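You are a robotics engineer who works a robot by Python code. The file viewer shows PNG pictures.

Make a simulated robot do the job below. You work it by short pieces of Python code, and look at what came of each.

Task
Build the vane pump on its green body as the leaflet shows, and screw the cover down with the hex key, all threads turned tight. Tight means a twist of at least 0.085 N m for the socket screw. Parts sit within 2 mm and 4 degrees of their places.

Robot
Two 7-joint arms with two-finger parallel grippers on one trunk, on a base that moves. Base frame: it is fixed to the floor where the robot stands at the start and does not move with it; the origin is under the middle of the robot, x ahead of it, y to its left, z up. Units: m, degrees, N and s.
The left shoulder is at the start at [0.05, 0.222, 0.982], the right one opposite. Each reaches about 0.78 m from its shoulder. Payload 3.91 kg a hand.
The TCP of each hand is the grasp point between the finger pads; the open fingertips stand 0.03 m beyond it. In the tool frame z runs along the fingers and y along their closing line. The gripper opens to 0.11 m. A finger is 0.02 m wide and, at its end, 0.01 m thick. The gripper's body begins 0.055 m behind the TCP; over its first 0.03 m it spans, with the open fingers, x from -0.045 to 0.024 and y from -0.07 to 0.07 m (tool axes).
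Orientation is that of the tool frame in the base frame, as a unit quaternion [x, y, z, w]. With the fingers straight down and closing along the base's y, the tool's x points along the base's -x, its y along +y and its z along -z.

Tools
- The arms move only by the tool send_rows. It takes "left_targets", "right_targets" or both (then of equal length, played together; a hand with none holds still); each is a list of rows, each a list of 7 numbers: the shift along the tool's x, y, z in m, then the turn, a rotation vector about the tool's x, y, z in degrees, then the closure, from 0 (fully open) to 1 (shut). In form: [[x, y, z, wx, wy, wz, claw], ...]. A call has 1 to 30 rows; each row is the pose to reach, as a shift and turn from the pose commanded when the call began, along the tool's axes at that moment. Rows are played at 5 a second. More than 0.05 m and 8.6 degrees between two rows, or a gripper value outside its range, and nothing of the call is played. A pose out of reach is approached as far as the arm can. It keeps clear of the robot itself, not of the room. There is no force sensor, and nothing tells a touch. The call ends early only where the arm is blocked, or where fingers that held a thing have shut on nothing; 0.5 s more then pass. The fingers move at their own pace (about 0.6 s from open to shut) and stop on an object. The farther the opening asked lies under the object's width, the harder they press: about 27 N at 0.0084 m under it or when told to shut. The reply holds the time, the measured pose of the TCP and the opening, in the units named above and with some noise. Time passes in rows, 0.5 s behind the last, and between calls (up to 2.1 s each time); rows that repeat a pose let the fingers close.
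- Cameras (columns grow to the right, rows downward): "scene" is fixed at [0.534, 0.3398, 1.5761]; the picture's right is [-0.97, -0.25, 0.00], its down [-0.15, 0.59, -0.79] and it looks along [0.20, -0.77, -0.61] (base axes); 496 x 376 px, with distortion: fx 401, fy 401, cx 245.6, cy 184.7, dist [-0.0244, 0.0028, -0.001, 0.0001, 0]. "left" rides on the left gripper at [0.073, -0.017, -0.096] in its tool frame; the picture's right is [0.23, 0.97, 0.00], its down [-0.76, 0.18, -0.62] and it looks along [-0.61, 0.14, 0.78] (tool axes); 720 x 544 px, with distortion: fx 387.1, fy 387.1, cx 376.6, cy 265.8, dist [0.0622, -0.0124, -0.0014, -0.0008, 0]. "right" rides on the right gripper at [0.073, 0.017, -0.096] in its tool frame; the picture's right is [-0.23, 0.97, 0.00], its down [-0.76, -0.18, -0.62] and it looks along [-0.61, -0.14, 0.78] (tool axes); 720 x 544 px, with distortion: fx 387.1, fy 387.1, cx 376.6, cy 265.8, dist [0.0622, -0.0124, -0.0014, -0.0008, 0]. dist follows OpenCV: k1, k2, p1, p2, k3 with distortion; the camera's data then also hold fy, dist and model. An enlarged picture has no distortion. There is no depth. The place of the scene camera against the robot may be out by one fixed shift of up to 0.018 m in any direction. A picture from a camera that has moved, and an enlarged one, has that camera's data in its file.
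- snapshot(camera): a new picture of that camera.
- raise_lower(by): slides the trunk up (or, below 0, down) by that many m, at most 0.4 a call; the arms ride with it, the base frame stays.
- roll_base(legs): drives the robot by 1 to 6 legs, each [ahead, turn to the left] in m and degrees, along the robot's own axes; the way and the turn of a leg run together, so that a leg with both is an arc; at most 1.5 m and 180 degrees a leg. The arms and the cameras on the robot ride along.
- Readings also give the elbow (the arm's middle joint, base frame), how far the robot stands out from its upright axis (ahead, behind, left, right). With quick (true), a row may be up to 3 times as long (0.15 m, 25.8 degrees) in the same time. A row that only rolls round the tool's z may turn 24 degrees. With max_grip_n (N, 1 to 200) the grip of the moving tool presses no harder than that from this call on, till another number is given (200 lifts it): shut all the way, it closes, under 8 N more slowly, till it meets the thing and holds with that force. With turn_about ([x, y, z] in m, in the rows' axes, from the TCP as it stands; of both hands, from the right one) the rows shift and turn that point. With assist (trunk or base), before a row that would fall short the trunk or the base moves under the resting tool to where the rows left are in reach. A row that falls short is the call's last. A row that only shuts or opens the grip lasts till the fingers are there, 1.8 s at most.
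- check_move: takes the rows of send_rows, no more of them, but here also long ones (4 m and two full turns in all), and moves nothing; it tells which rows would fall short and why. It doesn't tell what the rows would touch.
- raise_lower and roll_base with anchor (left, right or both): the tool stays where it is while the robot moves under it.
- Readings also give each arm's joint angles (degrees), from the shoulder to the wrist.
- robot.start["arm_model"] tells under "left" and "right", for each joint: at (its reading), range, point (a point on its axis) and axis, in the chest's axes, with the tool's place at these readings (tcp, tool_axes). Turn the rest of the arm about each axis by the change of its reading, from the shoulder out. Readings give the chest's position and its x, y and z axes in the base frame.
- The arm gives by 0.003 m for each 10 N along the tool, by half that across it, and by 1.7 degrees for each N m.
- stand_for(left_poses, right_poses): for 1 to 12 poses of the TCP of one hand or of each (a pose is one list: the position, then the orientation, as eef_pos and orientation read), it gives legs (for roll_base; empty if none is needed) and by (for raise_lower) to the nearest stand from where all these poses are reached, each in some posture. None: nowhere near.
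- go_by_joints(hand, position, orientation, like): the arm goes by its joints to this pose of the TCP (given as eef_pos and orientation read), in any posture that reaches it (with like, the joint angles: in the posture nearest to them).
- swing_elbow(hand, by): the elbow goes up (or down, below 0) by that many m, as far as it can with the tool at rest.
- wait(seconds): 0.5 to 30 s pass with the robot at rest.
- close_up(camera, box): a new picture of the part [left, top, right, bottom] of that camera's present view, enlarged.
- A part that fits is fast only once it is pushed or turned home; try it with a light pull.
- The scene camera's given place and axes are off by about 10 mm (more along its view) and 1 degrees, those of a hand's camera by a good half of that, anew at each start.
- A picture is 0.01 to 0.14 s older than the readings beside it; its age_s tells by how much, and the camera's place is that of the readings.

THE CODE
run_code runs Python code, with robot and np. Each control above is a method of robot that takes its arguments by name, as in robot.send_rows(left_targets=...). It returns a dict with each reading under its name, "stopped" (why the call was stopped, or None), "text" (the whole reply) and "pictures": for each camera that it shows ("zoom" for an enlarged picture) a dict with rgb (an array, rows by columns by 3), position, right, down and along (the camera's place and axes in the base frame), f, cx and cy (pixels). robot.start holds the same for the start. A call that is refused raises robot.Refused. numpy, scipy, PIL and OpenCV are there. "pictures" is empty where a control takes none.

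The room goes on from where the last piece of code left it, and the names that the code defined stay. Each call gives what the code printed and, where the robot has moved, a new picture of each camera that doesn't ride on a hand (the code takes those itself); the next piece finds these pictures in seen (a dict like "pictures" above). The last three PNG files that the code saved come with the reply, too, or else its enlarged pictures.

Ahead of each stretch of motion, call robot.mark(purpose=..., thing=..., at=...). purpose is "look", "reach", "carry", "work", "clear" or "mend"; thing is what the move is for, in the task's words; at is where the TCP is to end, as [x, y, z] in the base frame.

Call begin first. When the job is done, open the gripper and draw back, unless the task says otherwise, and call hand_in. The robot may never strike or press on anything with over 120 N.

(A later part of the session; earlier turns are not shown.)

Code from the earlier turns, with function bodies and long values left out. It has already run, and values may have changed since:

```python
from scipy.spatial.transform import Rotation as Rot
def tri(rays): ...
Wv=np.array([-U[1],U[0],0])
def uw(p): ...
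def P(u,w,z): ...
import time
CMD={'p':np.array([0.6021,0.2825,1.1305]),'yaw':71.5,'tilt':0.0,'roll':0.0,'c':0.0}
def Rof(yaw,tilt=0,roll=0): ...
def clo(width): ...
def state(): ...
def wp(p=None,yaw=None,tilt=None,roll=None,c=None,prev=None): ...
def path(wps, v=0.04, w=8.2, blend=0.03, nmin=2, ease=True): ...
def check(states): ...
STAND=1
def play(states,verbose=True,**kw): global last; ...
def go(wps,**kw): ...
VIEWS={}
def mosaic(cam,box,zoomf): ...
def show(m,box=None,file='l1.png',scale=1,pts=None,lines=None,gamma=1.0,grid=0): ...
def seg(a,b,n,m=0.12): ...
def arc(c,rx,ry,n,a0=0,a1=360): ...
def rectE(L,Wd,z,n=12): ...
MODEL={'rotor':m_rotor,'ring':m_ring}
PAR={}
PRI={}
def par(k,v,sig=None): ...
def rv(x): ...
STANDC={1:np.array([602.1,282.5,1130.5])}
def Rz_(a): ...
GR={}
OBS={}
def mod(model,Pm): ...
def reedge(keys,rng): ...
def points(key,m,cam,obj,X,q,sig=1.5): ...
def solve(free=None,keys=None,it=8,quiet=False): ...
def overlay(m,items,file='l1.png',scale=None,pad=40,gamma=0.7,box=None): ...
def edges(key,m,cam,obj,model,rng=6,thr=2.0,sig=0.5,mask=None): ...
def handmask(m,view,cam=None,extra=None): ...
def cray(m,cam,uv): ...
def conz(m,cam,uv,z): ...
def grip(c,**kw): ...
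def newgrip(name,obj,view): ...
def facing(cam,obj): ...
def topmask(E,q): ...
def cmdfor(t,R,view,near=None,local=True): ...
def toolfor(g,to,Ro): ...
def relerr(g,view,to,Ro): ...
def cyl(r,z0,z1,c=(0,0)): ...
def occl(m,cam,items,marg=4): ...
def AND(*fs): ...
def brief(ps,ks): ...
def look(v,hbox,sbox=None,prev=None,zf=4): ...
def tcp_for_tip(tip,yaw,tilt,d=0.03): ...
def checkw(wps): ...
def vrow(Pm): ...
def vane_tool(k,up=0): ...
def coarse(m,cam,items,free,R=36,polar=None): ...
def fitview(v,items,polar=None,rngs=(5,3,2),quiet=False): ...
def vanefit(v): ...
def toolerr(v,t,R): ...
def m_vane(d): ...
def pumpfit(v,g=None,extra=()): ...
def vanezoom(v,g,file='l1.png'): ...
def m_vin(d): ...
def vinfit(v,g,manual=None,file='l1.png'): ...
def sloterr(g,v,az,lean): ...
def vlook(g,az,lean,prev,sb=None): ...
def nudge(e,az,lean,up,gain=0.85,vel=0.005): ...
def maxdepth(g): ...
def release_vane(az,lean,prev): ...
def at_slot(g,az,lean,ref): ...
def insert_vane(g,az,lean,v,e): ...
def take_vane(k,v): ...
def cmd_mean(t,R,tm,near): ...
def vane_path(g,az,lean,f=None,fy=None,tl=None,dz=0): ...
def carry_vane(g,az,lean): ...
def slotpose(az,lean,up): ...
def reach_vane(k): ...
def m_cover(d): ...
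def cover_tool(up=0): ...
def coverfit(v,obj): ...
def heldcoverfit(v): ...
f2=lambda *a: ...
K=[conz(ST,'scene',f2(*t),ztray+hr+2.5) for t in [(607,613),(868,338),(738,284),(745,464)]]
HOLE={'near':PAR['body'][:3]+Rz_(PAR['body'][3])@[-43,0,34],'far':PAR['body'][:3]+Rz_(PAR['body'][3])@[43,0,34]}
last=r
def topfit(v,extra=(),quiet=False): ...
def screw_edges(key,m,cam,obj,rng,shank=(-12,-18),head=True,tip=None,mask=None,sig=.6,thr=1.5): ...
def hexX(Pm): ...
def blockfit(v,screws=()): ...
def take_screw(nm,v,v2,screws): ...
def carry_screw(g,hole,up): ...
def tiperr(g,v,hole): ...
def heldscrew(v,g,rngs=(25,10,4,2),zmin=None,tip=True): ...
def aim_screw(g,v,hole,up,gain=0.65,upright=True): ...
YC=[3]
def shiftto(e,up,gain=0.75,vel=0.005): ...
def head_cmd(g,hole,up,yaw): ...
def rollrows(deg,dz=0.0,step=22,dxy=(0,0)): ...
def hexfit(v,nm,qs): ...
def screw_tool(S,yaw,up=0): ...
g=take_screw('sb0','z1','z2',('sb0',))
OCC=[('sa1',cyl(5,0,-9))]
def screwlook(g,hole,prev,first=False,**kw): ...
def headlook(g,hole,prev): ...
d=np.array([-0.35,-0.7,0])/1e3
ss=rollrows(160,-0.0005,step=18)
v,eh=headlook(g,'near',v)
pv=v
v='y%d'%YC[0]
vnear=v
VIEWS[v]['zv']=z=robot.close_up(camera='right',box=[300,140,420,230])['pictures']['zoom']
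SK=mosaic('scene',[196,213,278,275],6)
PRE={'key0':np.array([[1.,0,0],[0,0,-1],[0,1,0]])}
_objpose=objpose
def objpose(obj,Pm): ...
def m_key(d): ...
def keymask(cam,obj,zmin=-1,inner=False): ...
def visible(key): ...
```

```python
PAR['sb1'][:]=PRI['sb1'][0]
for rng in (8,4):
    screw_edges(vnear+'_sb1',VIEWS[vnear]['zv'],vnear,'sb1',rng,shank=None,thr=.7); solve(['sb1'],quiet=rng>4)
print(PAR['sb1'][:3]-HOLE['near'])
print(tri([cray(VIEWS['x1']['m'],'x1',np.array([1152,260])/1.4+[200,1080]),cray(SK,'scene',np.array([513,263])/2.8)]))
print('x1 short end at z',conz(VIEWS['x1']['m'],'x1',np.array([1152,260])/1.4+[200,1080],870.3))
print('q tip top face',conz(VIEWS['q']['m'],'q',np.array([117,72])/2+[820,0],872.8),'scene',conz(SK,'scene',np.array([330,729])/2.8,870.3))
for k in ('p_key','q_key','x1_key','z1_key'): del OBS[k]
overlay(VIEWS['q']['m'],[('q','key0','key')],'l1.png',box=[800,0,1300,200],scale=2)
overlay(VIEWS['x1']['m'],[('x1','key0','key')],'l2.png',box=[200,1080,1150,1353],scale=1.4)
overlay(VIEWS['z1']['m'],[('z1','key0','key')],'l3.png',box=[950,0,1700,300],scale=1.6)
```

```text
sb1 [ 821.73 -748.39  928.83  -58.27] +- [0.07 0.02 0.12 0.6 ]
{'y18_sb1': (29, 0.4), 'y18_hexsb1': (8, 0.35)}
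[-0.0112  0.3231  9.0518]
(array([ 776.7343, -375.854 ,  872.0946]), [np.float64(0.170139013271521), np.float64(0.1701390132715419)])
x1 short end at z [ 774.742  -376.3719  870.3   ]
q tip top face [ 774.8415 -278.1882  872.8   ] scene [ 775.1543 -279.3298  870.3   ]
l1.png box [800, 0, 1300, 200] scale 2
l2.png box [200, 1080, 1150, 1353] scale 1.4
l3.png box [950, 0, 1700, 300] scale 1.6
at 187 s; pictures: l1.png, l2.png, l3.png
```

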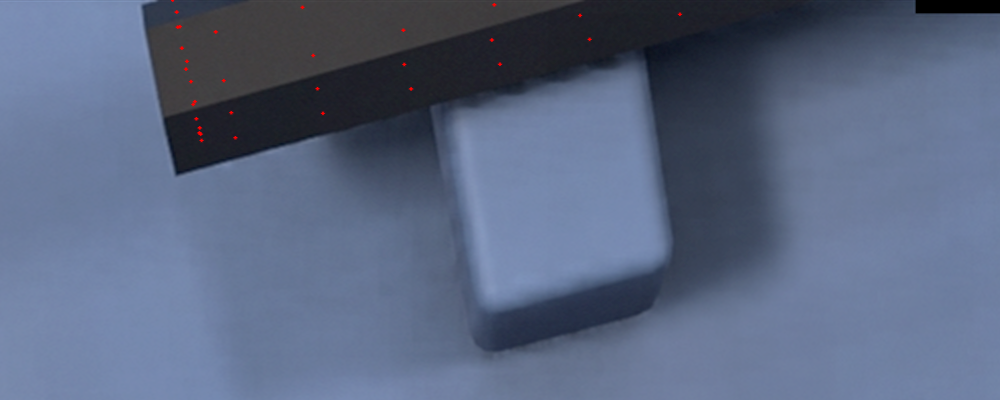

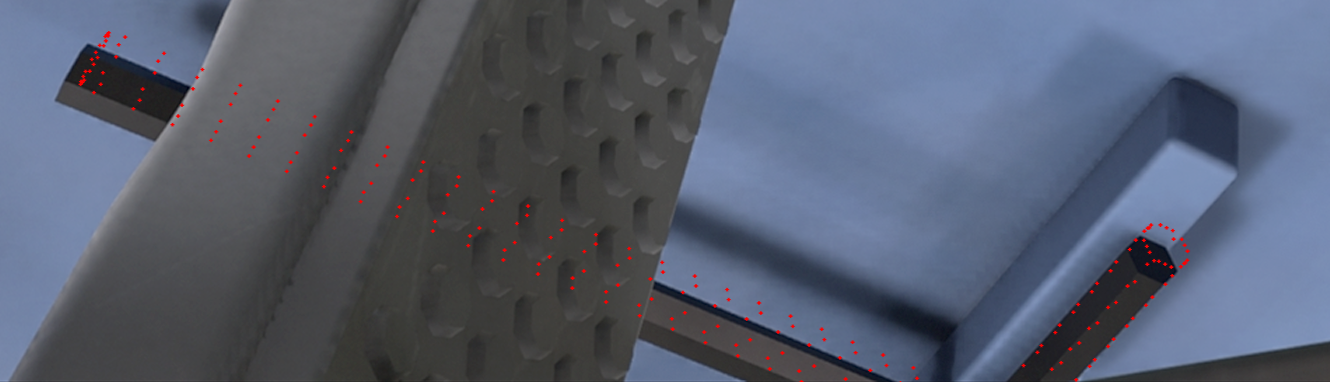

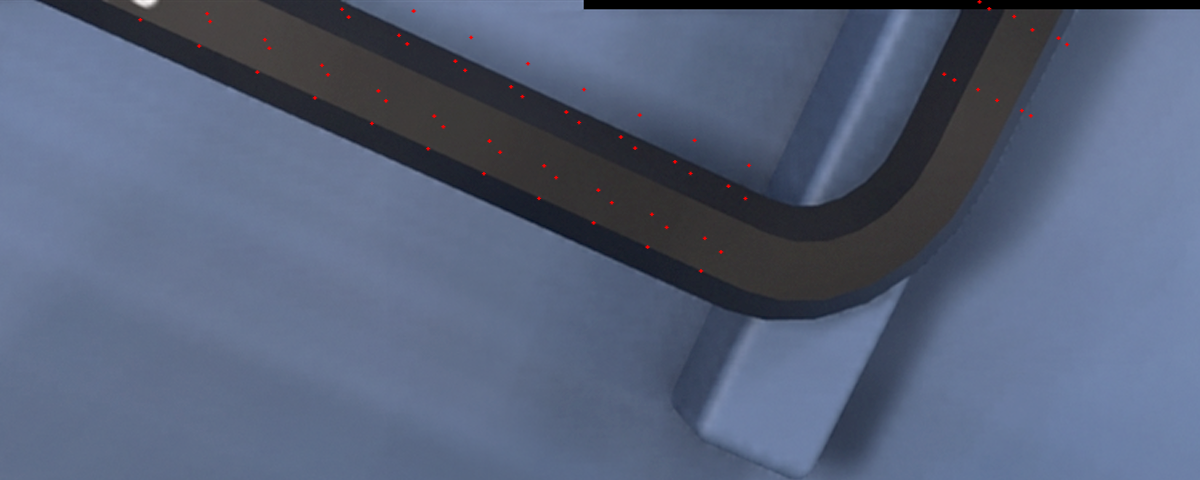

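```python
PAR['key0'][:3]=conz(SK,'scene',np.array([330,729])/2.8,872.05)
for rng in (6,3,2):
    edges('sk_key',SK,'scene','key0','key',min(rng,3),mask=keymask('scene','key0'),sig=.4)
    for vv in ('p','q','x1','z1'):
        mm=VIEWS[vv]['m']; edges(vv+'_key',mm,vv,'key0','key',rng,thr=3,mask=AND(keymask(vv,'key0'),topmask,handmask(mm,vv)),sig=1)
    solve(['key0','d_key'],quiet=rng>2)
KG=52.
def key_tool(back=0):
    t,R=objpose('key0',PAR); Rt=Rof(PAR['key0'][3]-90,-45).as_matrix(); return t+R@[0,0,KG]-Rt@[0,0,27.5+back],Rt
TMEAN_T=np.array([-1.8,0.2,-1.0])
c=cmd_mean(*key_tool(24),TMEAN_T,-108); c['c']=clo(0.024); c1=dict(c); c1['p']=c['p']+[0,0,0.05]-0.03*Wv; c1['yaw']-=10; c1['tilt']=-40
wps=[dict(p=CMD['p']+[0,0,0.06],yaw=-315),dict(p=P(0.93,-0.3,1.0),yaw=-200,tilt=-8),c1,c]
ss=path(wps,blend=0.04); print(len(ss),check(ss))
BH=PAR['block'][:3]+Rz_(PAR['block'][3])@[0,-25,0]
def stand_tool(yb,up): 
    Rt=Rof(yb,45).as_matrix(); return BH+[0,0,KG+up]-Rt@[0,0,27.5],Rt
for yb in (-85,-70,-55):
    print(yb,checkw(wps+[cmd_mean(*key_tool(),TMEAN_T,-108),cmd_mean(*stand_tool(yb,20),TMEAN_T,yb),cmd_mean(*stand_tool(yb,-25),TMEAN_T,yb),dict(p=BH/1e3+[0,0,0.12],yaw=yb+90,tilt=0),dict(p=BH/1e3+[0,0,0.047])]))
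```

```text
key0 [ 774.43 -277.97  872.04  -18.42] +- [0.02 0.02 0.03 0.03]
d_key [92.19 32.99  4.97] +- [0.04 0.06 0.02]
{'sk_key': (80, 0.11), 'p_key': (16, 0.04), 'q_key': (10, 0.45), 'x1_key': (38, 0.39), 'z1_key': (19, 0.33)}
30 every row is in reach
-85 ('every row is in reach', 3)
-70 ('every row is in reach', 3)
-55 ('every row is in reach', 3)
at 187 s; pictures: scene
```

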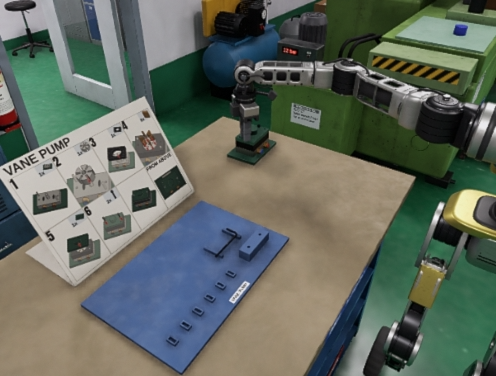

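```python
robot.mark(purpose='reach',thing='hex key',at=list(key_tool()[0]/1e3))
c=cmd_mean(*key_tool(45),TMEAN_T,-108); c['c']=clo(0.024); c['p']=c['p']+[0,0,0.012]
go([dict(p=CMD['p']+[0,0,0.06],yaw=-315),dict(p=P(0.93,-0.3,1.01),yaw=-200,tilt=-8),c],blend=0.04); print('elbow',last['right_elbow'])
m,s=look('k1',[60,0,660,330],[213,100,295,162],prev='z2')
def keyfit(v,obj):
    m=VIEWS[v]['m']; base=AND(topmask,handmask(m,v)); fitview(v,[(obj,'key',AND(base,keymask(v,obj))),('block','block',base)])
keyfit('k1','key0'); print(toolerr('k1',*key_tool()))
overlay(m,[visible('k1_key0key'),('k1','block','block')],box=[0,0,m['rgb'].shape[1],m['rgb'].shape[0]])
```

```text
t 193.1 cmd [   0.7477   -0.3828    0.9344 -108.5978  -44.9788    0.0563] err mm [-5.6  7.9  0.9] deg [-0.02 -0.03  0.24] w 0.0239 q [89.1, 109.8, -103.4, 103.3, -82.3, 31.8, -14.7] trunk 1.1435
elbow [0.557, -0.7436, 1.1381]
shift [ 5 16] t_k1 [-1.9   0.96 -1.14 -0.02  0.14  0.08] +- [0.06 0.09 0.09 0.06 0.04 0.02]
{'k1_key0key': (57, 0.2), 'k1_blockblock': (22, 0.26)}
(array([  8.84,  -0.42, -52.9 ]), array([ 0.15, -0.06,  0.04]))
l1.png box [0, 0, 2383, 1316] scale 0.504
at 193 s; pictures: scene, l1.png
```

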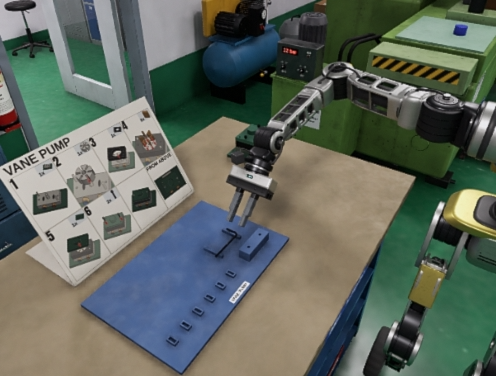

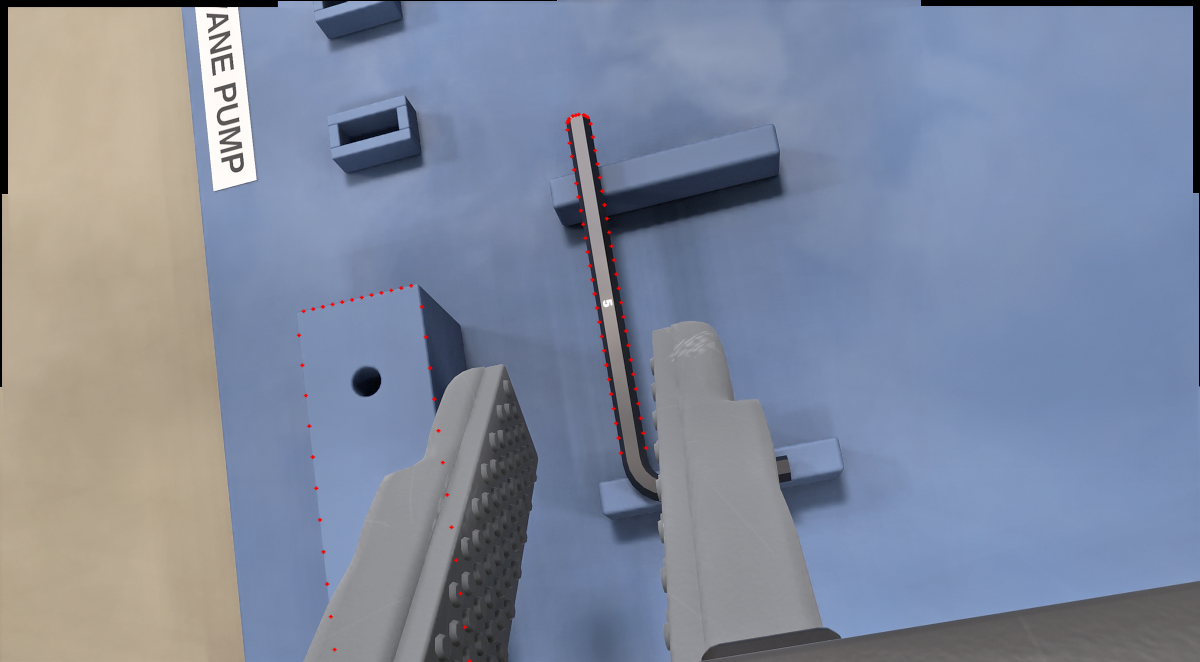

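```python
TMEAN_T=np.array([-1.85,0.7,-1.1])
go([cmd_mean(*key_tool(),TMEAN_T,-108)],v=0.02)
m,s=look('k2',[100,0,620,330],None,prev='k1'); keyfit('k2','key0'); e,er=toolerr('k2',*key_tool()); print(e,er); assert np.abs(e).max()<2
newgrip('g_key','key0','k2'); PAR['g_key'][1]=-0.1; print(PAR['g_key'])
grip(1.0)
m,s=look('k3',[100,0,620,330],[196,213,278,275],prev='k2')
overlay(m,[('k3',('g_key','k3'),'key')],pad=60); overlay(s,[('scene',('g_key','k3'),'key')],'l2.png')
```

```text
t 194.5 cmd [   0.7578   -0.3531    0.8906 -108.5978  -44.9788    0.0563] err mm [-3.3  7.2 -0.2] deg [ 0.09 -0.03 -0.02] w 0.0239 q [86.7, 100.9, -109.9, 95.9, -80.0, 22.5, -15.4] trunk 1.1435
shift [-17  -4] t_k2 [-0.84  0.13 -1.83  0.05  0.19  0.  ] +- [0.02 0.03 0.06 0.06 0.03 0.02]
{'k2_key0key': (56, 0.33), 'k2_blockblock': (21, 0.28)}
[-0.68  1.06  0.36] [ 0.14 -0.01  0.14]
[37.4565 -0.1    63.9067  0.      0.      0.    ]
t 195.0 cmd [   0.7578   -0.3531    0.8906 -108.5978  -44.9788    0.0563] err mm [-3.2  7.1 -0.4] deg [ 0.09 -0.03 -0.02] w 0.0046 q [86.7, 100.9, -109.9, 95.9, -80.0, 22.5, -15.4] trunk 1.1434
l1.png box [838, 174, 1562, 1314] scale 0.877
l2.png box [71, 47, 277, 304] scale 3.891
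at 195 s; pictures: scene, l1.png, l2.png
```

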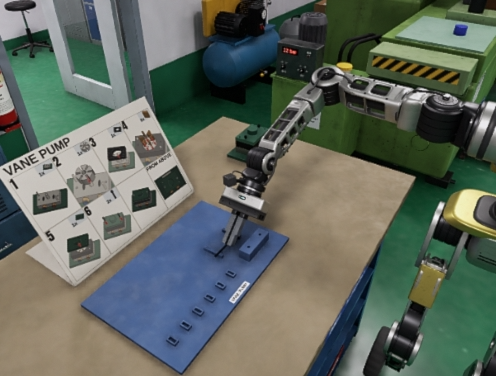

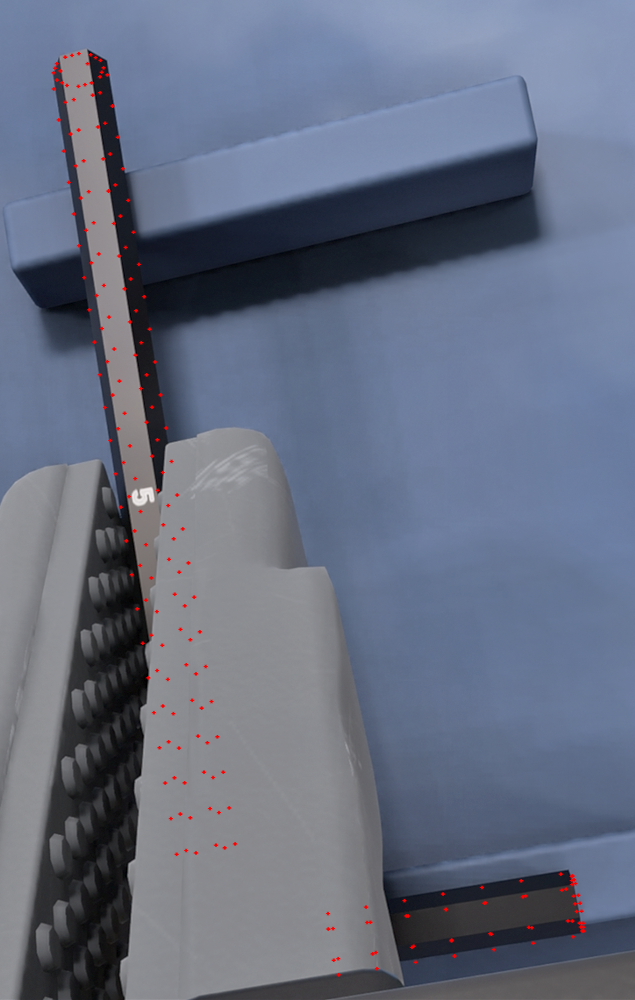

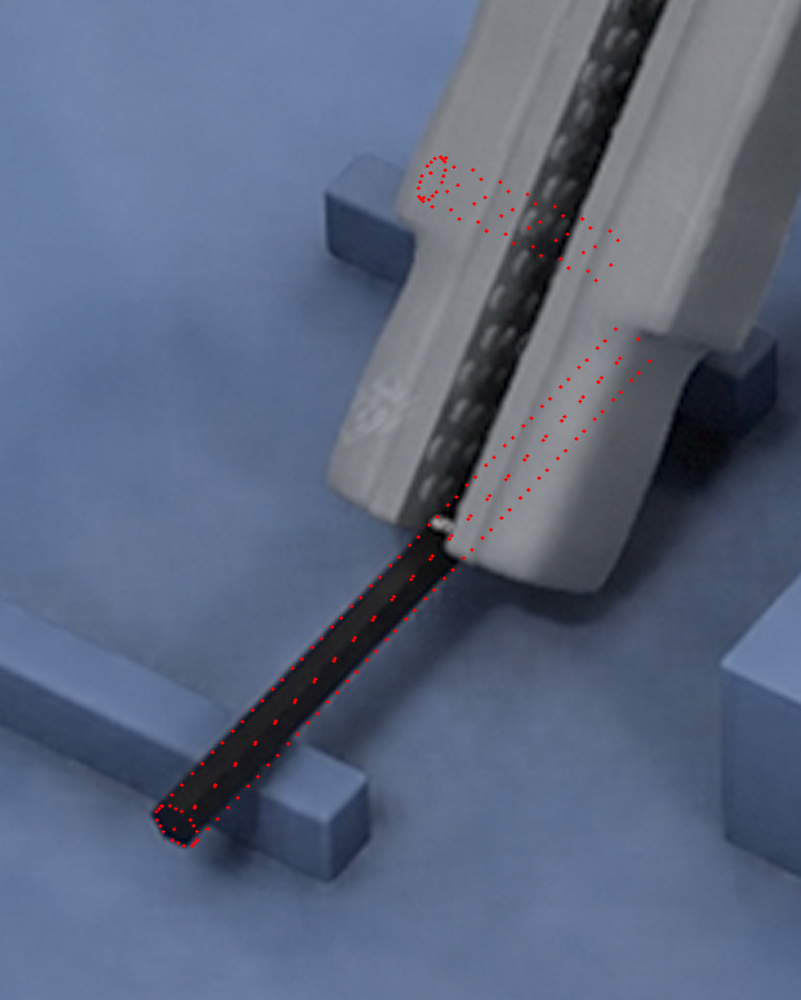

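```python
def m_block(d): return np.vstack([rectE(d[0],d[1],0,12),arc([0,25,0],d[2],d[2],12),arc([0,-25,0],d[2],d[2],12)])
MODEL['block']=m_block; par('d_block',np.r_[PAR['d_block'][:2],3.3],[.3,.3,.3])
for rng in (4,2):
    edges('sk_blk',SK,'scene','block','block',min(rng,3),thr=1); reedge(['k1_blockblock','k2_blockblock','z1_blockblock'],rng); solve(['d_block','block'],quiet=True)
print(PAR['d_block'],PAR['block'])
def heldkey(v,g,rngs=(8,4,2),scene=True,zmin=-1,prior=(.7,.3,.7,1,1,1),occ=()):
    m=VIEWS[v]['m']; go_=(g,v); PRI[g]=(PAR[g].copy(),np.array(prior,float)); ks=[v+'_hk']
    for rng in rngs:
        edges(v+'_hk',m,v,go_,'key',rng,thr=2,mask=AND(topmask,handmask(m,v),keymask(v,go_,zmin)))
        if scene:
            s=VIEWS[v]['s']; edges(v+'_shk',s,'scene',go_,'key',min(rng,3),thr=2,mask=AND(handmask(s,v,'scene'),keymask('scene',go_,zmin),occl(s,'scene',list(occ),1)),sig=.5); ks=[v+'_hk',v+'_shk']
        solve([g,'t_'+v],[k for k in OBS if k.split('_')[0]==v],quiet=True)
    brief([g,'t_'+v],ks)
def blockonly(v,keyobj):
    m=VIEWS[v]['m']; fitview(v,[('block','block',AND(topmask,handmask(m,v),occl(m,v,[(keyobj,cyl(3,0,92))])))])
blockonly('k3',('g_key','k3')); heldkey('k3','g_key')
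BH=PAR['block'][:3]+Rz_(PAR['block'][3])@[0,-25,0]; yb=-85
robot.mark(purpose='carry',thing='hex key',at=list(stand_tool(yb,-25)[0]/1e3))
c=cmd_mean(*toolfor('g_key',BH+[0,0,7],Rz_(yb+90)),TMEAN_T,yb); c1=dict(c); c1['p']=c['p']+[0,0,0.02]; c1['tilt']-=4
wps=[dict(p=CMD['p']+[0,0,0.035],tilt=-40),c1,c]; ss=path(wps,blend=0.02)
print(np.array([uw(s_[:3]+Rof(*s_[3:6]).apply(PAR['g_key'][:3])/1e3) for s_ in ss]).T)
go(wps,blend=0.02); print('elbow',last['right_elbow'])
m,s=look('k4',[100,0,620,330],[215,195,297,257],prev='k3')
overlay(m,[('k4',('g_key','k4'),'key'),('k4','block','block')],box=[0,0,m['rgb'].shape[1],m['rgb'].shape[0]]); show(s,None,'l2.png',2);
```

```text
[29.906  89.8126  3.3901] [ 696.3367 -338.8309  885.1071  -18.4589]
shift [-3 -1] t_k3 [-0.68 -0.25 -1.6   0.11 -0.   -0.12] +- [0.06 0.08 0.16 0.06 0.06 0.05]
{'k3_blockblock': (32, 0.33)}
g_key [37.63  0.05 64.26 -0.12 -0.45  0.24] +- [0.02 0.01 0.04 0.37 0.13 0.37]
t_k3 [-0.79 -0.08 -1.96  0.15  0.09 -0.1 ] +- [0.04 0.04 0.07 0.06 0.04 0.04]
{'k3_hk': (48, 0.25), 'k3_shk': (36, 0.15)}
[[ 0.831  0.827  0.819  0.812  0.805  0.799  0.793  0.789  0.785  0.781  0.779  0.778  0.778  0.779]
 [-0.001 -0.005 -0.011 -0.019 -0.027 -0.037 -0.047 -0.058 -0.069 -0.08  -0.091 -0.101 -0.108 -0.11 ]
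 [ 0.881  0.895  0.895  0.893  0.891  0.89   0.89   0.891  0.893  0.897  0.901  0.904  0.899  0.891]]
t 198.1 cmd [  0.6932  -0.3515   0.9635 -84.9525  44.5619   0.4246] err mm [-3.7  8.3  1.6] deg [-0.27 -0.11  0.25] w 0.0046 q [104.7, 54.4, -125.1, 66.9, -86.0, 115.4, -19.0] trunk 1.1434
elbow [0.6008, -0.4761, 1.18]
l1.png box [0, 0, 2070, 1314] scale 0.58
at 198 s; pictures: scene, l1.png, l2.png
```

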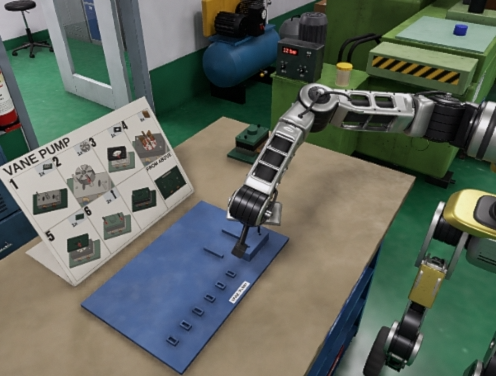

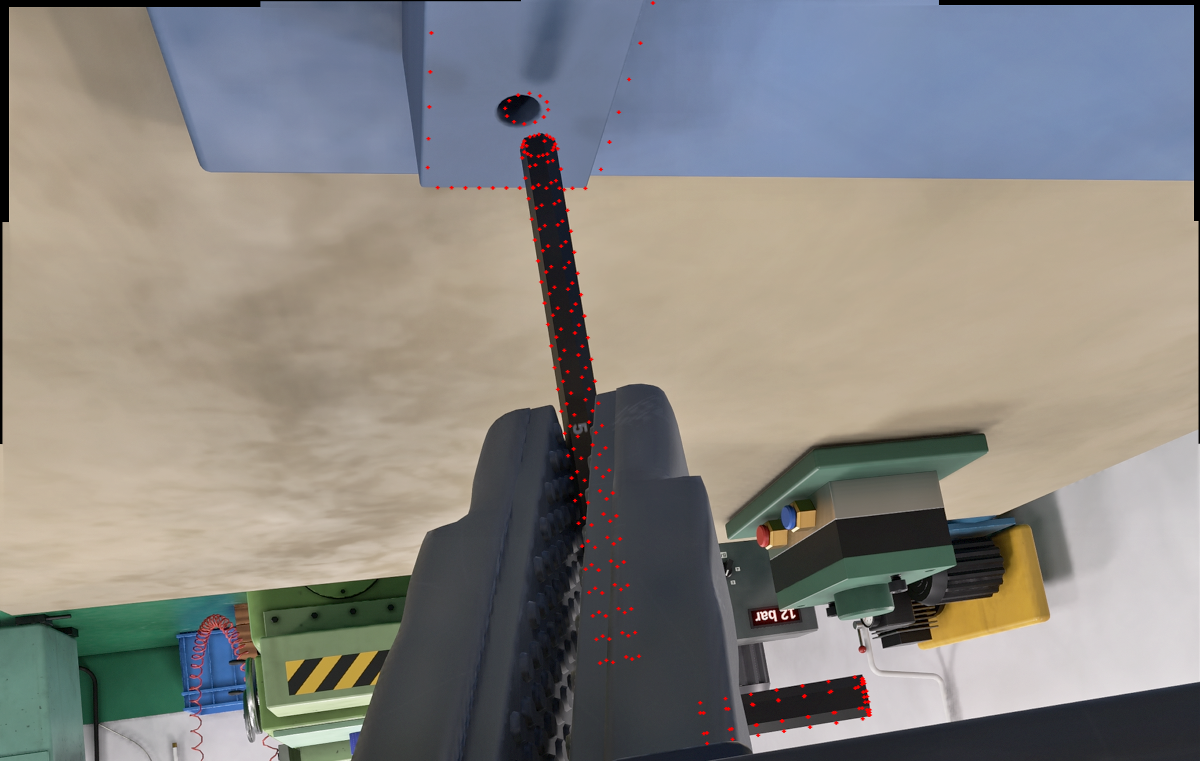

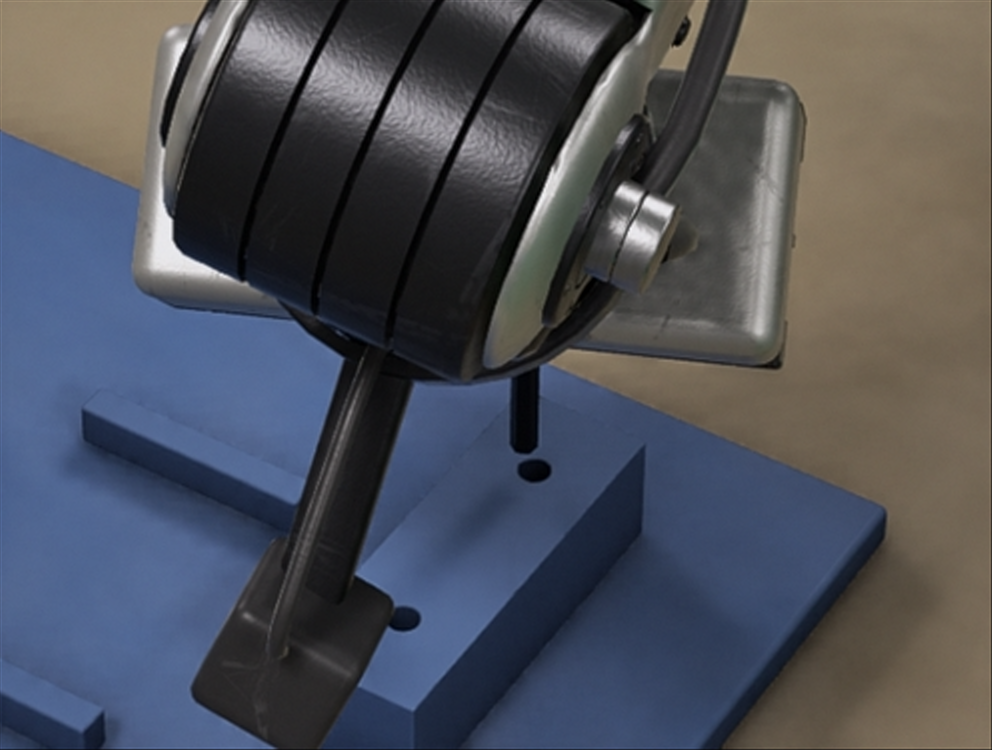

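```python
def standfit(v,g='g_key',zr=(-1,20)):
    blockonly(v,(g,v)); s=VIEWS[v]['s']; m=VIEWS[v]['m']
    for rng in (3,2):
        edges(v+'_shk',s,'scene',(g,v),'key',rng,thr=2,mask=AND(keymask('scene',(g,v),zr[0]),lambda E,q:E[:,2]<zr[1]),sig=.4)
        solve(['t_'+v],[k for k in OBS if k.split('_')[0]==v],quiet=True)
    edges(v+'_hk',m,v,(g,v),'key',6,thr=2,mask=AND(topmask,handmask(m,v),keymask(v,(g,v),zr[0])))
    brief(['t_'+v],[v+'_shk',v+'_hk']); e,er=relerr(g,v,BH,Rz_(yb+90)); print('tip',e,er); return e
KC=[4]
def standlook(prev,**kw):
    KC[0]+=1; v='k%d'%KC[0]; m,s=look(v,[160,0,560,330],[215,195,297,257],prev=prev); e=standfit(v,**kw)
    overlay(m,[(v,'block','block')],box=[300,0,1100,800],scale=.8); show(s,[200,150,350,280],'l2.png',4); return v,e
e=standfit('k4')
shiftto(e,2.0,gain=0.85); v,e=standlook('k4')
```

```text
shift [-13   1] t_k4 [ 0.39  1.96 -0.68 -0.13 -0.06  0.1 ] +- [0.1  0.14 0.11 0.06 0.06 0.06]
{'k4_blockblock': (29, 0.23)}
t_k4 [ 0.18  1.45 -1.06 -0.16 -0.15  0.11] +- [0.09 0.12 0.09 0.06 0.06 0.06]
{'k4_shk': (21, 0.32), 'k4_hk': (48, 1.35)}
tip [2.25 0.56 7.09] [-0.16 -0.15  0.11]
t 199.1 cmd [  0.6913  -0.352    0.9584 -84.9525  44.5619   0.4246] err mm [-4.7  8.4 -1.3] deg [-0.02 -0.05  0.14] w 0.0046 q [104.2, 54.8, -124.9, 68.1, -85.9, 114.7, -17.9] trunk 1.1434
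shift [17  7] t_k5 [-1.05  1.65 -1.77  0.02 -0.07  0.15] +- [0.09 0.13 0.1  0.06 0.06 0.05]
{'k5_blockblock': (26, 0.13)}
t_k5 [-1.16  1.38 -2.01 -0.02 -0.11  0.16] +- [0.08 0.11 0.09 0.06 0.06 0.05]
{'k5_shk': (15, 0.28), 'k5_hk': (46, 1.22)}
tip [-1.04  0.18  1.01] [-0.02 -0.11  0.16]
l1.png box [300, 0, 1100, 800] scale 0.8
at 199 s; pictures: scene, l1.png, l2.png
```

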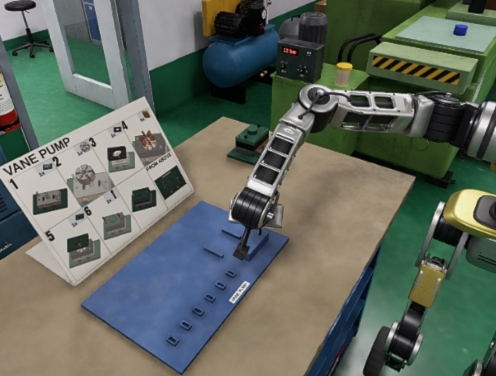

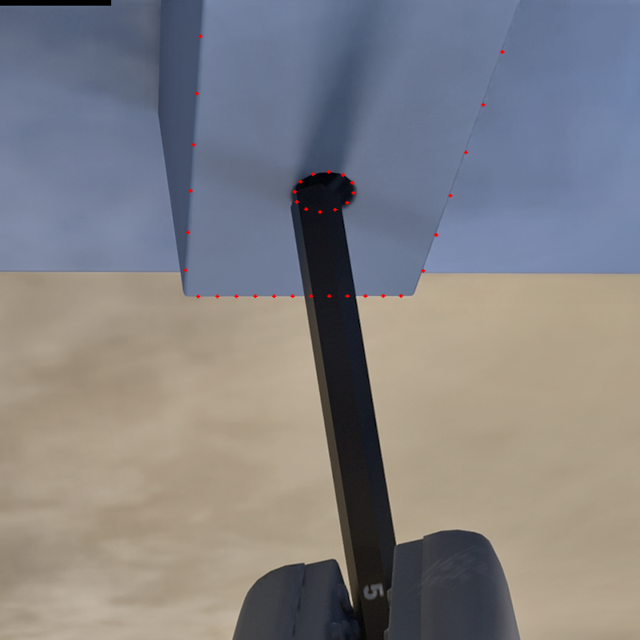

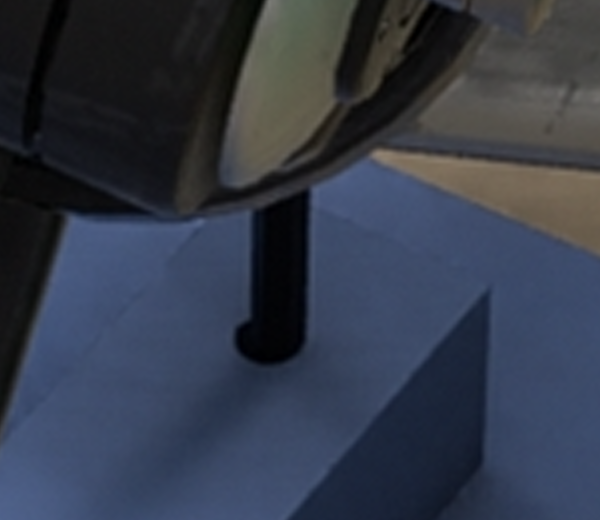

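```python
p_=CMD['p'].copy()
play([wp(p=p_+np.array(d)/1e3) for d in [(0.9,-0.1,0),(0.9,-0.1,-0.8),(0.85,-0.1,-2.2),(0.85,-0.1,-4)]])
v,e=standlook(v,zr=(6,20))
```

```text
t 200.3 cmd [  0.6921  -0.3521   0.9544 -84.9525  44.5619   0.4246] err mm [-2.4  7.6 -0. ] deg [-0.02  0.01  0.29] w 0.0046 q [103.5, 54.7, -124.9, 67.6, -86.0, 114.1, -18.2] trunk 1.1434
shift [-8  2] t_k6 [-0.07  1.72 -1.78  0.06  0.01  0.06] +- [0.1  0.19 0.1  0.07 0.07 0.05]
{'k6_blockblock': (24, 0.16)}
t_k6 [-0.34  0.89 -2.19  0.12 -0.1   0.05] +- [0.09 0.15 0.09 0.07 0.06 0.05]
{'k6_shk': (7, 0.51), 'k6_hk': (35, 1.23)}
tip [ 0.59 -0.24 -3.22] [ 0.12 -0.1   0.05]
l1.png box [300, 0, 1100, 800] scale 0.8
at 200 s; pictures: scene, l1.png, l2.png
```

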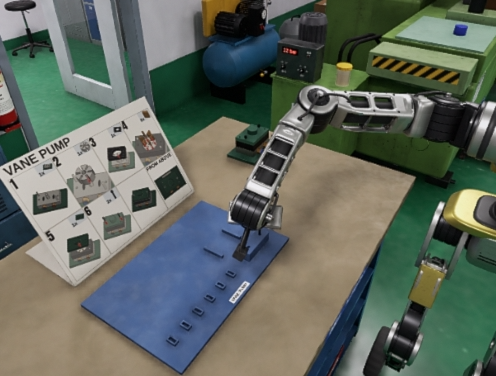

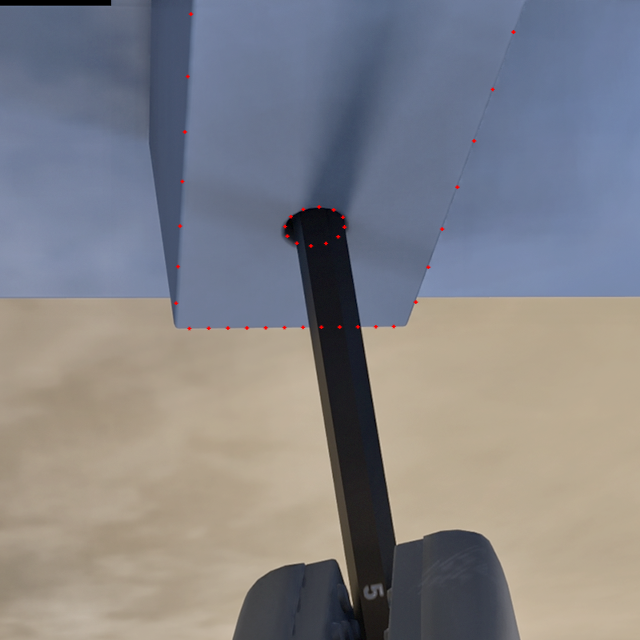

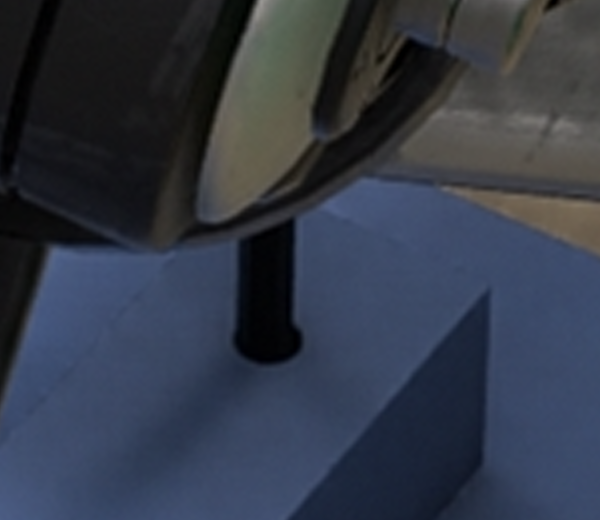

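```python
shiftto(e,-24.8,gain=0.5,vel=0.009)
KC[0]+=1; pv=v; v='k%d'%KC[0]; m,s=look(v,[160,0,560,330],None,prev=pv); blockonly(v,('g_key',v)); e,er=relerr('g_key',v,BH,Rz_(yb+90)); print(e,er); vstand=v
assert e[2]<-23
grip(clo(0.026))
KC[0]+=1; pv=v; v='k%d'%KC[0]; m,s=look(v,[160,0,600,340],[215,195,297,257],prev=pv)
par('key1',np.r_[BH+[0,0,-25],yb+90,0,0]); blockonly(v,'key1')
overlay(m,[(v,'key1','key')],pad=120)
```

```text
t 201.7 cmd [  0.6918  -0.3519   0.9328 -84.9525  44.5619   0.4246] err mm [-5.5  7.1  1. ] deg [0.08 0.06 0.18] w 0.0046 q [100.7, 54.1, -124.9, 66.8, -85.9, 111.6, -17.7] trunk 1.1434
shift [  2 -11] t_k7 [-0.68  0.65 -1.31  0.09 -0.1   0.2 ] +- [0.05 0.06 0.05 0.04 0.05 0.03]
{'k7_blockblock': (37, 0.14)}
[  0.03  -0.38 -23.91] [ 0.09 -0.1   0.2 ]
t 202.3 cmd [  0.6918  -0.3519   0.9328 -84.9525  44.5619   0.4246] err mm [-5.5  7.2  1. ] deg [0.08 0.06 0.18] w 0.0259 q [100.7, 54.1, -124.9, 66.8, -85.9, 111.6, -17.7] trunk 1.1434
shift [1 1] t_k8 [-0.79  0.55 -1.44  0.12 -0.12  0.21] +- [0.05 0.06 0.05 0.04 0.05 0.03]
{'k8_blockblock': (36, 0.18)}
l1.png box [544, 98, 1387, 1355] scale 0.796
at 202 s; pictures: scene, l1.png
```

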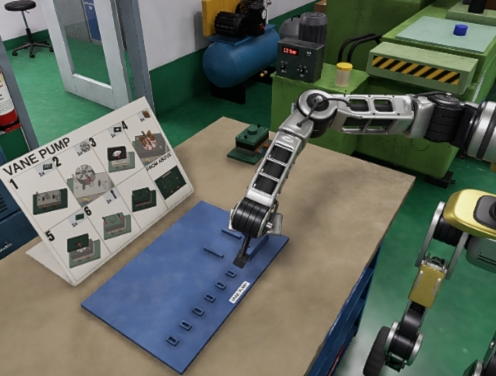

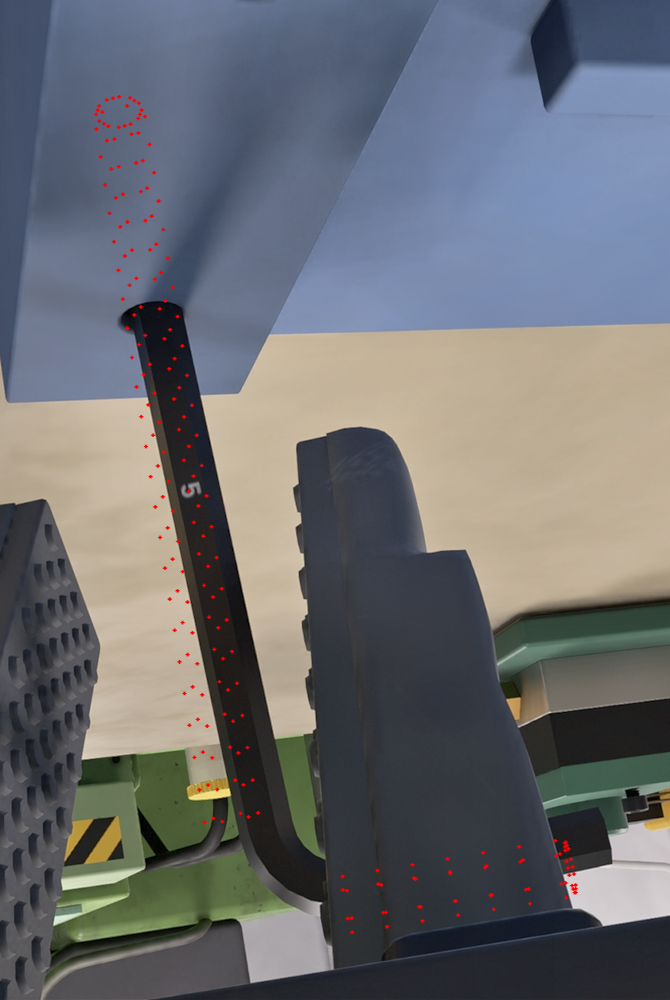

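```python
PRI['key1']=(PAR['key1'].copy(),np.array([.4,.4,.3,4,1,4]))
points(v+'_key1',m,v,'key1',[[33,0,92.2]],[np.array([607,838])/.796+[544,98]],3); solve(['key1'],quiet=True)
for rng in (10,5,2.5):
    edges(v+'_key1',m,v,'key1','key',rng,mask=AND(topmask,handmask(m,v),keymask(v,'key1',29))); solve(['key1'],quiet=rng>3)
tip0=CMD['p']+Rof(*state()[3:6]).apply([0,0,0.03]); hd=np.array([np.cos(np.radians(yb)),np.sin(np.radians(yb)),0])
KD=72.   # key tip ahead of the TCP in the end-on grip
def endon_tool(up=0):
    t,R=objpose('key1',PAR); Rt=R@np.diag([-1.,1,-1]); return t+R@[0,0,KD+up],Rt
robot.mark(purpose='reach',thing='hex key',at=list(endon_tool()[0]/1e3))
TMEAN_T=np.array([-1.0,0.8,-1.3])
c=cmd_mean(*endon_tool(66),TMEAN_T,5); print(c)
tB=tip0-0.026*hd; tB[2]+=0.063
wps=[dict(p=tcp_for_tip(tip0-0.024*hd+[0,0,0.026],yb,43),tilt=43),dict(p=tcp_for_tip(tB,-68,28),yaw=-68,tilt=28),c]
ss=path(wps,blend=0.012,v=0.02)
def clearance(ss,obj):
    t,R=objpose(obj,PAR); Kp=np.vstack([np.linspace([0,0,25],[0,0,92],25),np.linspace([0,0,92],[33,0,92],12)])@R.T+t; out=[]
    b=PAR['b_%d'%STAND]
    for s_ in ss:
        tt=rv(b[3:])@(s_[:3]*1e3-STANDC[STAND])+STANDC[STAND]+b[:3]+TMEAN_T; Q=(Kp-tt)@Rof(*s_[3:6]).as_matrix(); hw=(1-s_[6])*55; d=[]
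        for lo,hi in [([-10,hw,-45],[10,hw+13,30]),([-10,-hw-13,-45],[10,-hw,30]),([-45,-70,-90],[24,70,-45])]:
            d.append(np.linalg.norm(Q-np.clip(Q,lo,hi),axis=1).min()-2.9)
        out.append(round(min(d),1))
    return np.array(out)
cl=clearance(ss,'key1'); print(cl); assert cl.min()>4
go(wps,blend=0.012,v=0.02); print('elbow',last['right_elbow'])
KC[0]+=1; pv=v; v='k%d'%KC[0]; m,s=look(v,[100,0,620,330],[218,185,300,247],prev=pv)
overlay(m,[(v,'key1','key'),(v,'block','block')],pad=120); overlay(s,[('scene','key1','key')],'l2.png')
```

```text
key1 [ 687.83 -362.48  860.12    4.01   -0.47    2.76] +- [0.04 0.38 0.3  2.63 0.65 0.04]
{'k8_key1': (32, 0.03)}
{'p': array([ 0.6996, -0.3686,  0.9974]), 'yaw': np.float64(3.861905891562004), 'tilt': np.float64(-2.8294305570435556), 'roll': np.float64(0.2806927976607399)}
[ 6.9  8.  11.  17.6 24.9 24.5 22.8 20.7 18.5 16.7 15.5 14.8 15.  16.  17.2 17.7]
t 205.9 cmd [ 0.6996 -0.3686  0.9974  3.8619 -2.8294  0.2807] err mm [-4.2  8.2  0.7] deg [ 0.28 -0.29  0.48] w 0.0259 q [116.7, 85.5, -110.3, 90.6, -85.4, 97.2, -109.3] trunk 1.1434
elbow [0.6087, -0.6274, 1.153]
l1.png box [757, 210, 1715, 1120] scale 1.099
l2.png box [117, 116, 295, 375] scale 3.861
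at 206 s; pictures: scene, l1.png, l2.png
```

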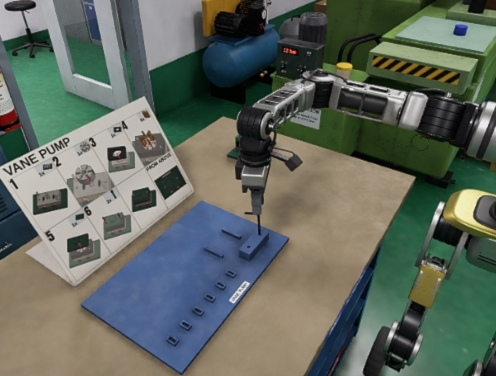

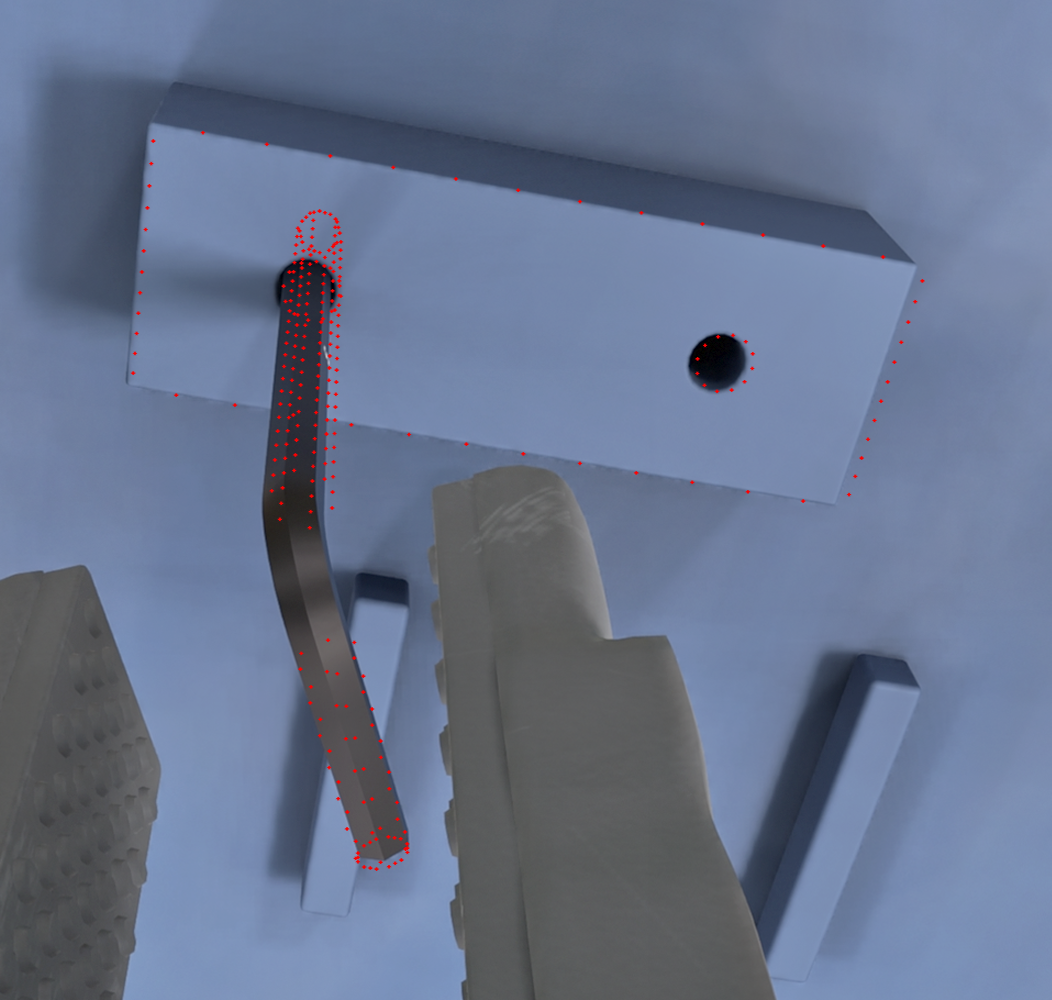

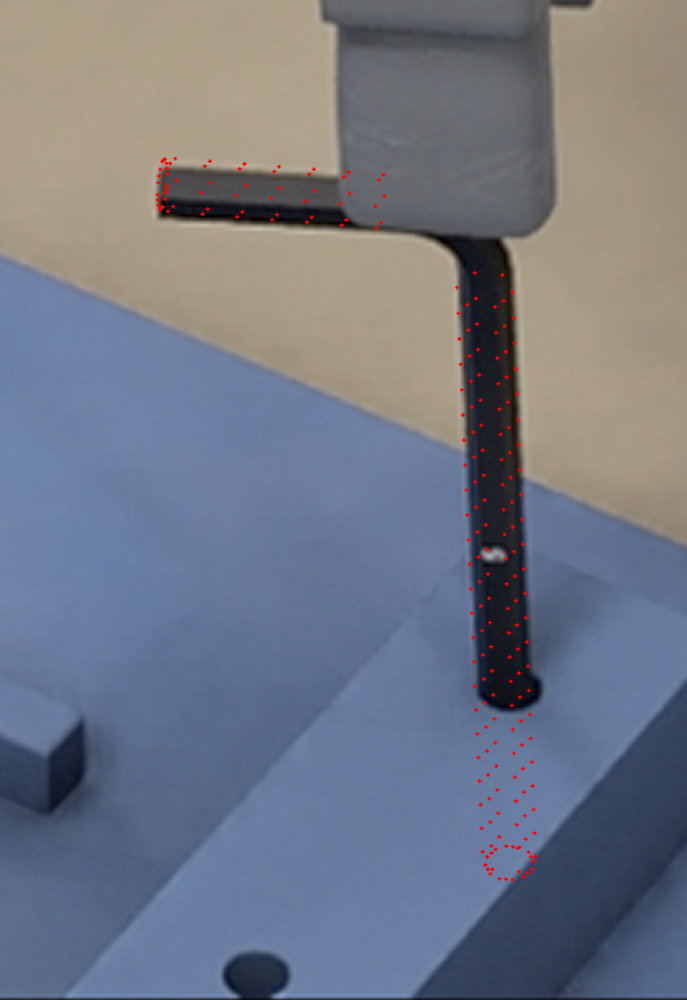

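```python
blockonly(v,'key1'); PRI['key1']=(PRI['key1'][0],np.array([.6,.6,1,6,3,4]))
def key1fit(v,free):
    m,s=VIEWS[v]['m'],VIEWS[v]['s']
    for rng in (8,4,2):
        edges(v+'_key1',m,v,'key1','key',rng,mask=AND(topmask,handmask(m,v),keymask(v,'key1',32)))
        edges(v+'_skey1',s,'scene','key1','key',min(rng,4),mask=AND(handmask(s,v,'scene'),keymask('scene','key1',30)),sig=.4)
        solve(free+['t_'+v],[k for k in OBS if k.split('_')[0] in (v,'k8','k9')],quiet=True)
    brief(['key1','t_'+v],[v+'_key1',v+'_skey1'])
key1fit(v,['key1','t_k8'])
t=time.time(); solve(quiet=True,it=3); print(time.time()-t); brief(['he','sc','b_5','body','key1','t_k9','d_key','sa1','sb1','tip'],[])
print(toolerr(v,*endon_tool(66)))
```

```text
shift [-7 -1] t_k9 [-1.02  1.26  0.02  0.17 -0.22  0.32] +- [0.13 0.14 0.08 0.07 0.07 0.03]
{'k9_blockblock': (60, 0.33)}
key1 [ 687.8  -362.95  859.95    5.75   -0.74    2.7 ] +- [0.03 0.05 0.08 0.07 0.07 0.04]
t_k9 [-1.12  1.25 -0.1   0.18 -0.29  0.33] +- [0.1  0.13 0.08 0.06 0.05 0.03]
{'k9_key1': (53, 0.3), 'k9_skey1': (48, 0.18)}
7.140483379364014
he [-9.42  4.41  3.69 -0.34  0.26  0.03] +- [0.07 0.05 0.1  0.01 0.01 0.02]
sc [ 9.75 -1.72 -9.96 -0.91 -0.41 -0.28] +- [0.3  0.19 0.29 0.01 0.02 0.01]
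b_5 [-2.91  7.27  0.97 -0.01 -0.05  0.24] +- [0.29 0.23 0.26 0.02 0.03 0.03]
body [ 809.2  -789.9   885.94 -106.54] +- [0.08 0.07 0.11 0.02]
key1 [ 687.86 -362.88  860.06    5.64   -0.68    2.73] +- [0.1  0.12 0.16 0.07 0.08 0.04]
t_k9 [-0.14  0.58  0.95  0.21 -0.24  0.2 ] +- [0.29 0.27 0.26 0.07 0.06 0.05]
d_key [92.13 33.11  5.02] +- [0.04 0.04 0.01]
sa1 [ 796.98 -831.51  929.06  -75.05] +- [0.09 0.08 0.12 0.61]
sb1 [ 821.78 -748.49  928.85  -58.31] +- [0.11 0.08 0.15 0.61]
tip [ 0.21  9.94  0.71 29.75] +- [0.19 0.1  0.12 0.31]
{}
(array([ 0.08,  0.39, -1.25]), array([-0.37, -0.25,  1.32]))
at 206 s; pictures: none, as the robot has not moved
```

```python
print({k:np.round(PAR['t_'+k][:3],1) for k in ('y2','z2','k2','k5','k6','k7','k9','y4','y5','y6','y7','y8','y13','y14','y15')})
c=cmdfor(*endon_tool(),'k9'); c['p']=c['p']+[0.0002,0,0.0005]
go([c],v=0.02)
KC[0]+=1; v='k%d'%KC[0]; m,s=look(v,[100,0,620,330],[218,185,300,247],prev='k9'); blockonly(v,'key1'); key1fit(v,[])
newgrip('g_k2','key1',v); print('key tip in tool',PAR['g_k2'][:3],'rot',Rot.from_matrix(GR['g_k2']@np.diag([-1.,1,-1])).as_rotvec(degrees=True))
overlay(s,[visible(v+'_skey1')],'l1.png',scale=3)
```

```text
{'y2': array([-0.6, -0.1, -0.1]), 'z2': array([-1.1, -1.3, -0.4]), 'k2': array([ 0.3, -0.3, -0.4]), 'k5': array([ 0. ,  1.1, -0.9]), 'k6': array([ 0.8,  0.7, -1.1]), 'k7': array([ 0.4,  0.1, -0.4]), 'k9': array([-0.1,  0.6,  0.9]), 'y4': array([-0.4,  0. , -0.3]), 'y5': array([-0.2, -0.5,  0.1]), 'y6': array([-0.1,  0.3, -0.4]), 'y7': array([-0.1, -0.1, -0. ]), 'y8': array([ 0.2, -1. , -0.5]), 'y13': array([ 0.3, -0.5, -0.2]), 'y14': array([0.4, 0.5, 0.7]), 'y15': array([ 0.9,  0.1, -0. ])}
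t 207.4 cmd [ 0.6968 -0.3696  0.9307  5.1803 -3.094   0.581 ] err mm [-4.3  6.9 -1.3] deg [-0.3  -0.1   0.09] w 0.0259 q [108.3, 85.7, -114.0, 91.0, -86.2, 86.1, -110.6] trunk 1.1434
shift [19 -6] t_k10 [ 0.96 -0.38 -0.15 -0.15 -0.05 -0.07] +- [0.05 0.07 0.08 0.07 0.06 0.03]
{'k10_blockblock': (42, 0.19)}
key1 [ 687.86 -362.88  860.06    5.64   -0.68    2.73] +- [0.1  0.12 0.16 0.07 0.08 0.04]
t_k10 [ 1.14 -0.08 -0.53 -0.27 -0.08 -0.12] +- [0.04 0.01 0.07 0.02 0.05 0.03]
{'k10_key1': (32, 0.14), 'k10_skey1': (5, 1.84)}
key tip in tool [ 1.1983  1.3386 71.0846] rot [-0.4409 -0.2156 -0.3411]
l1.png box [121, 118, 229, 214] scale 3
at 207 s; pictures: scene, l1.png
```

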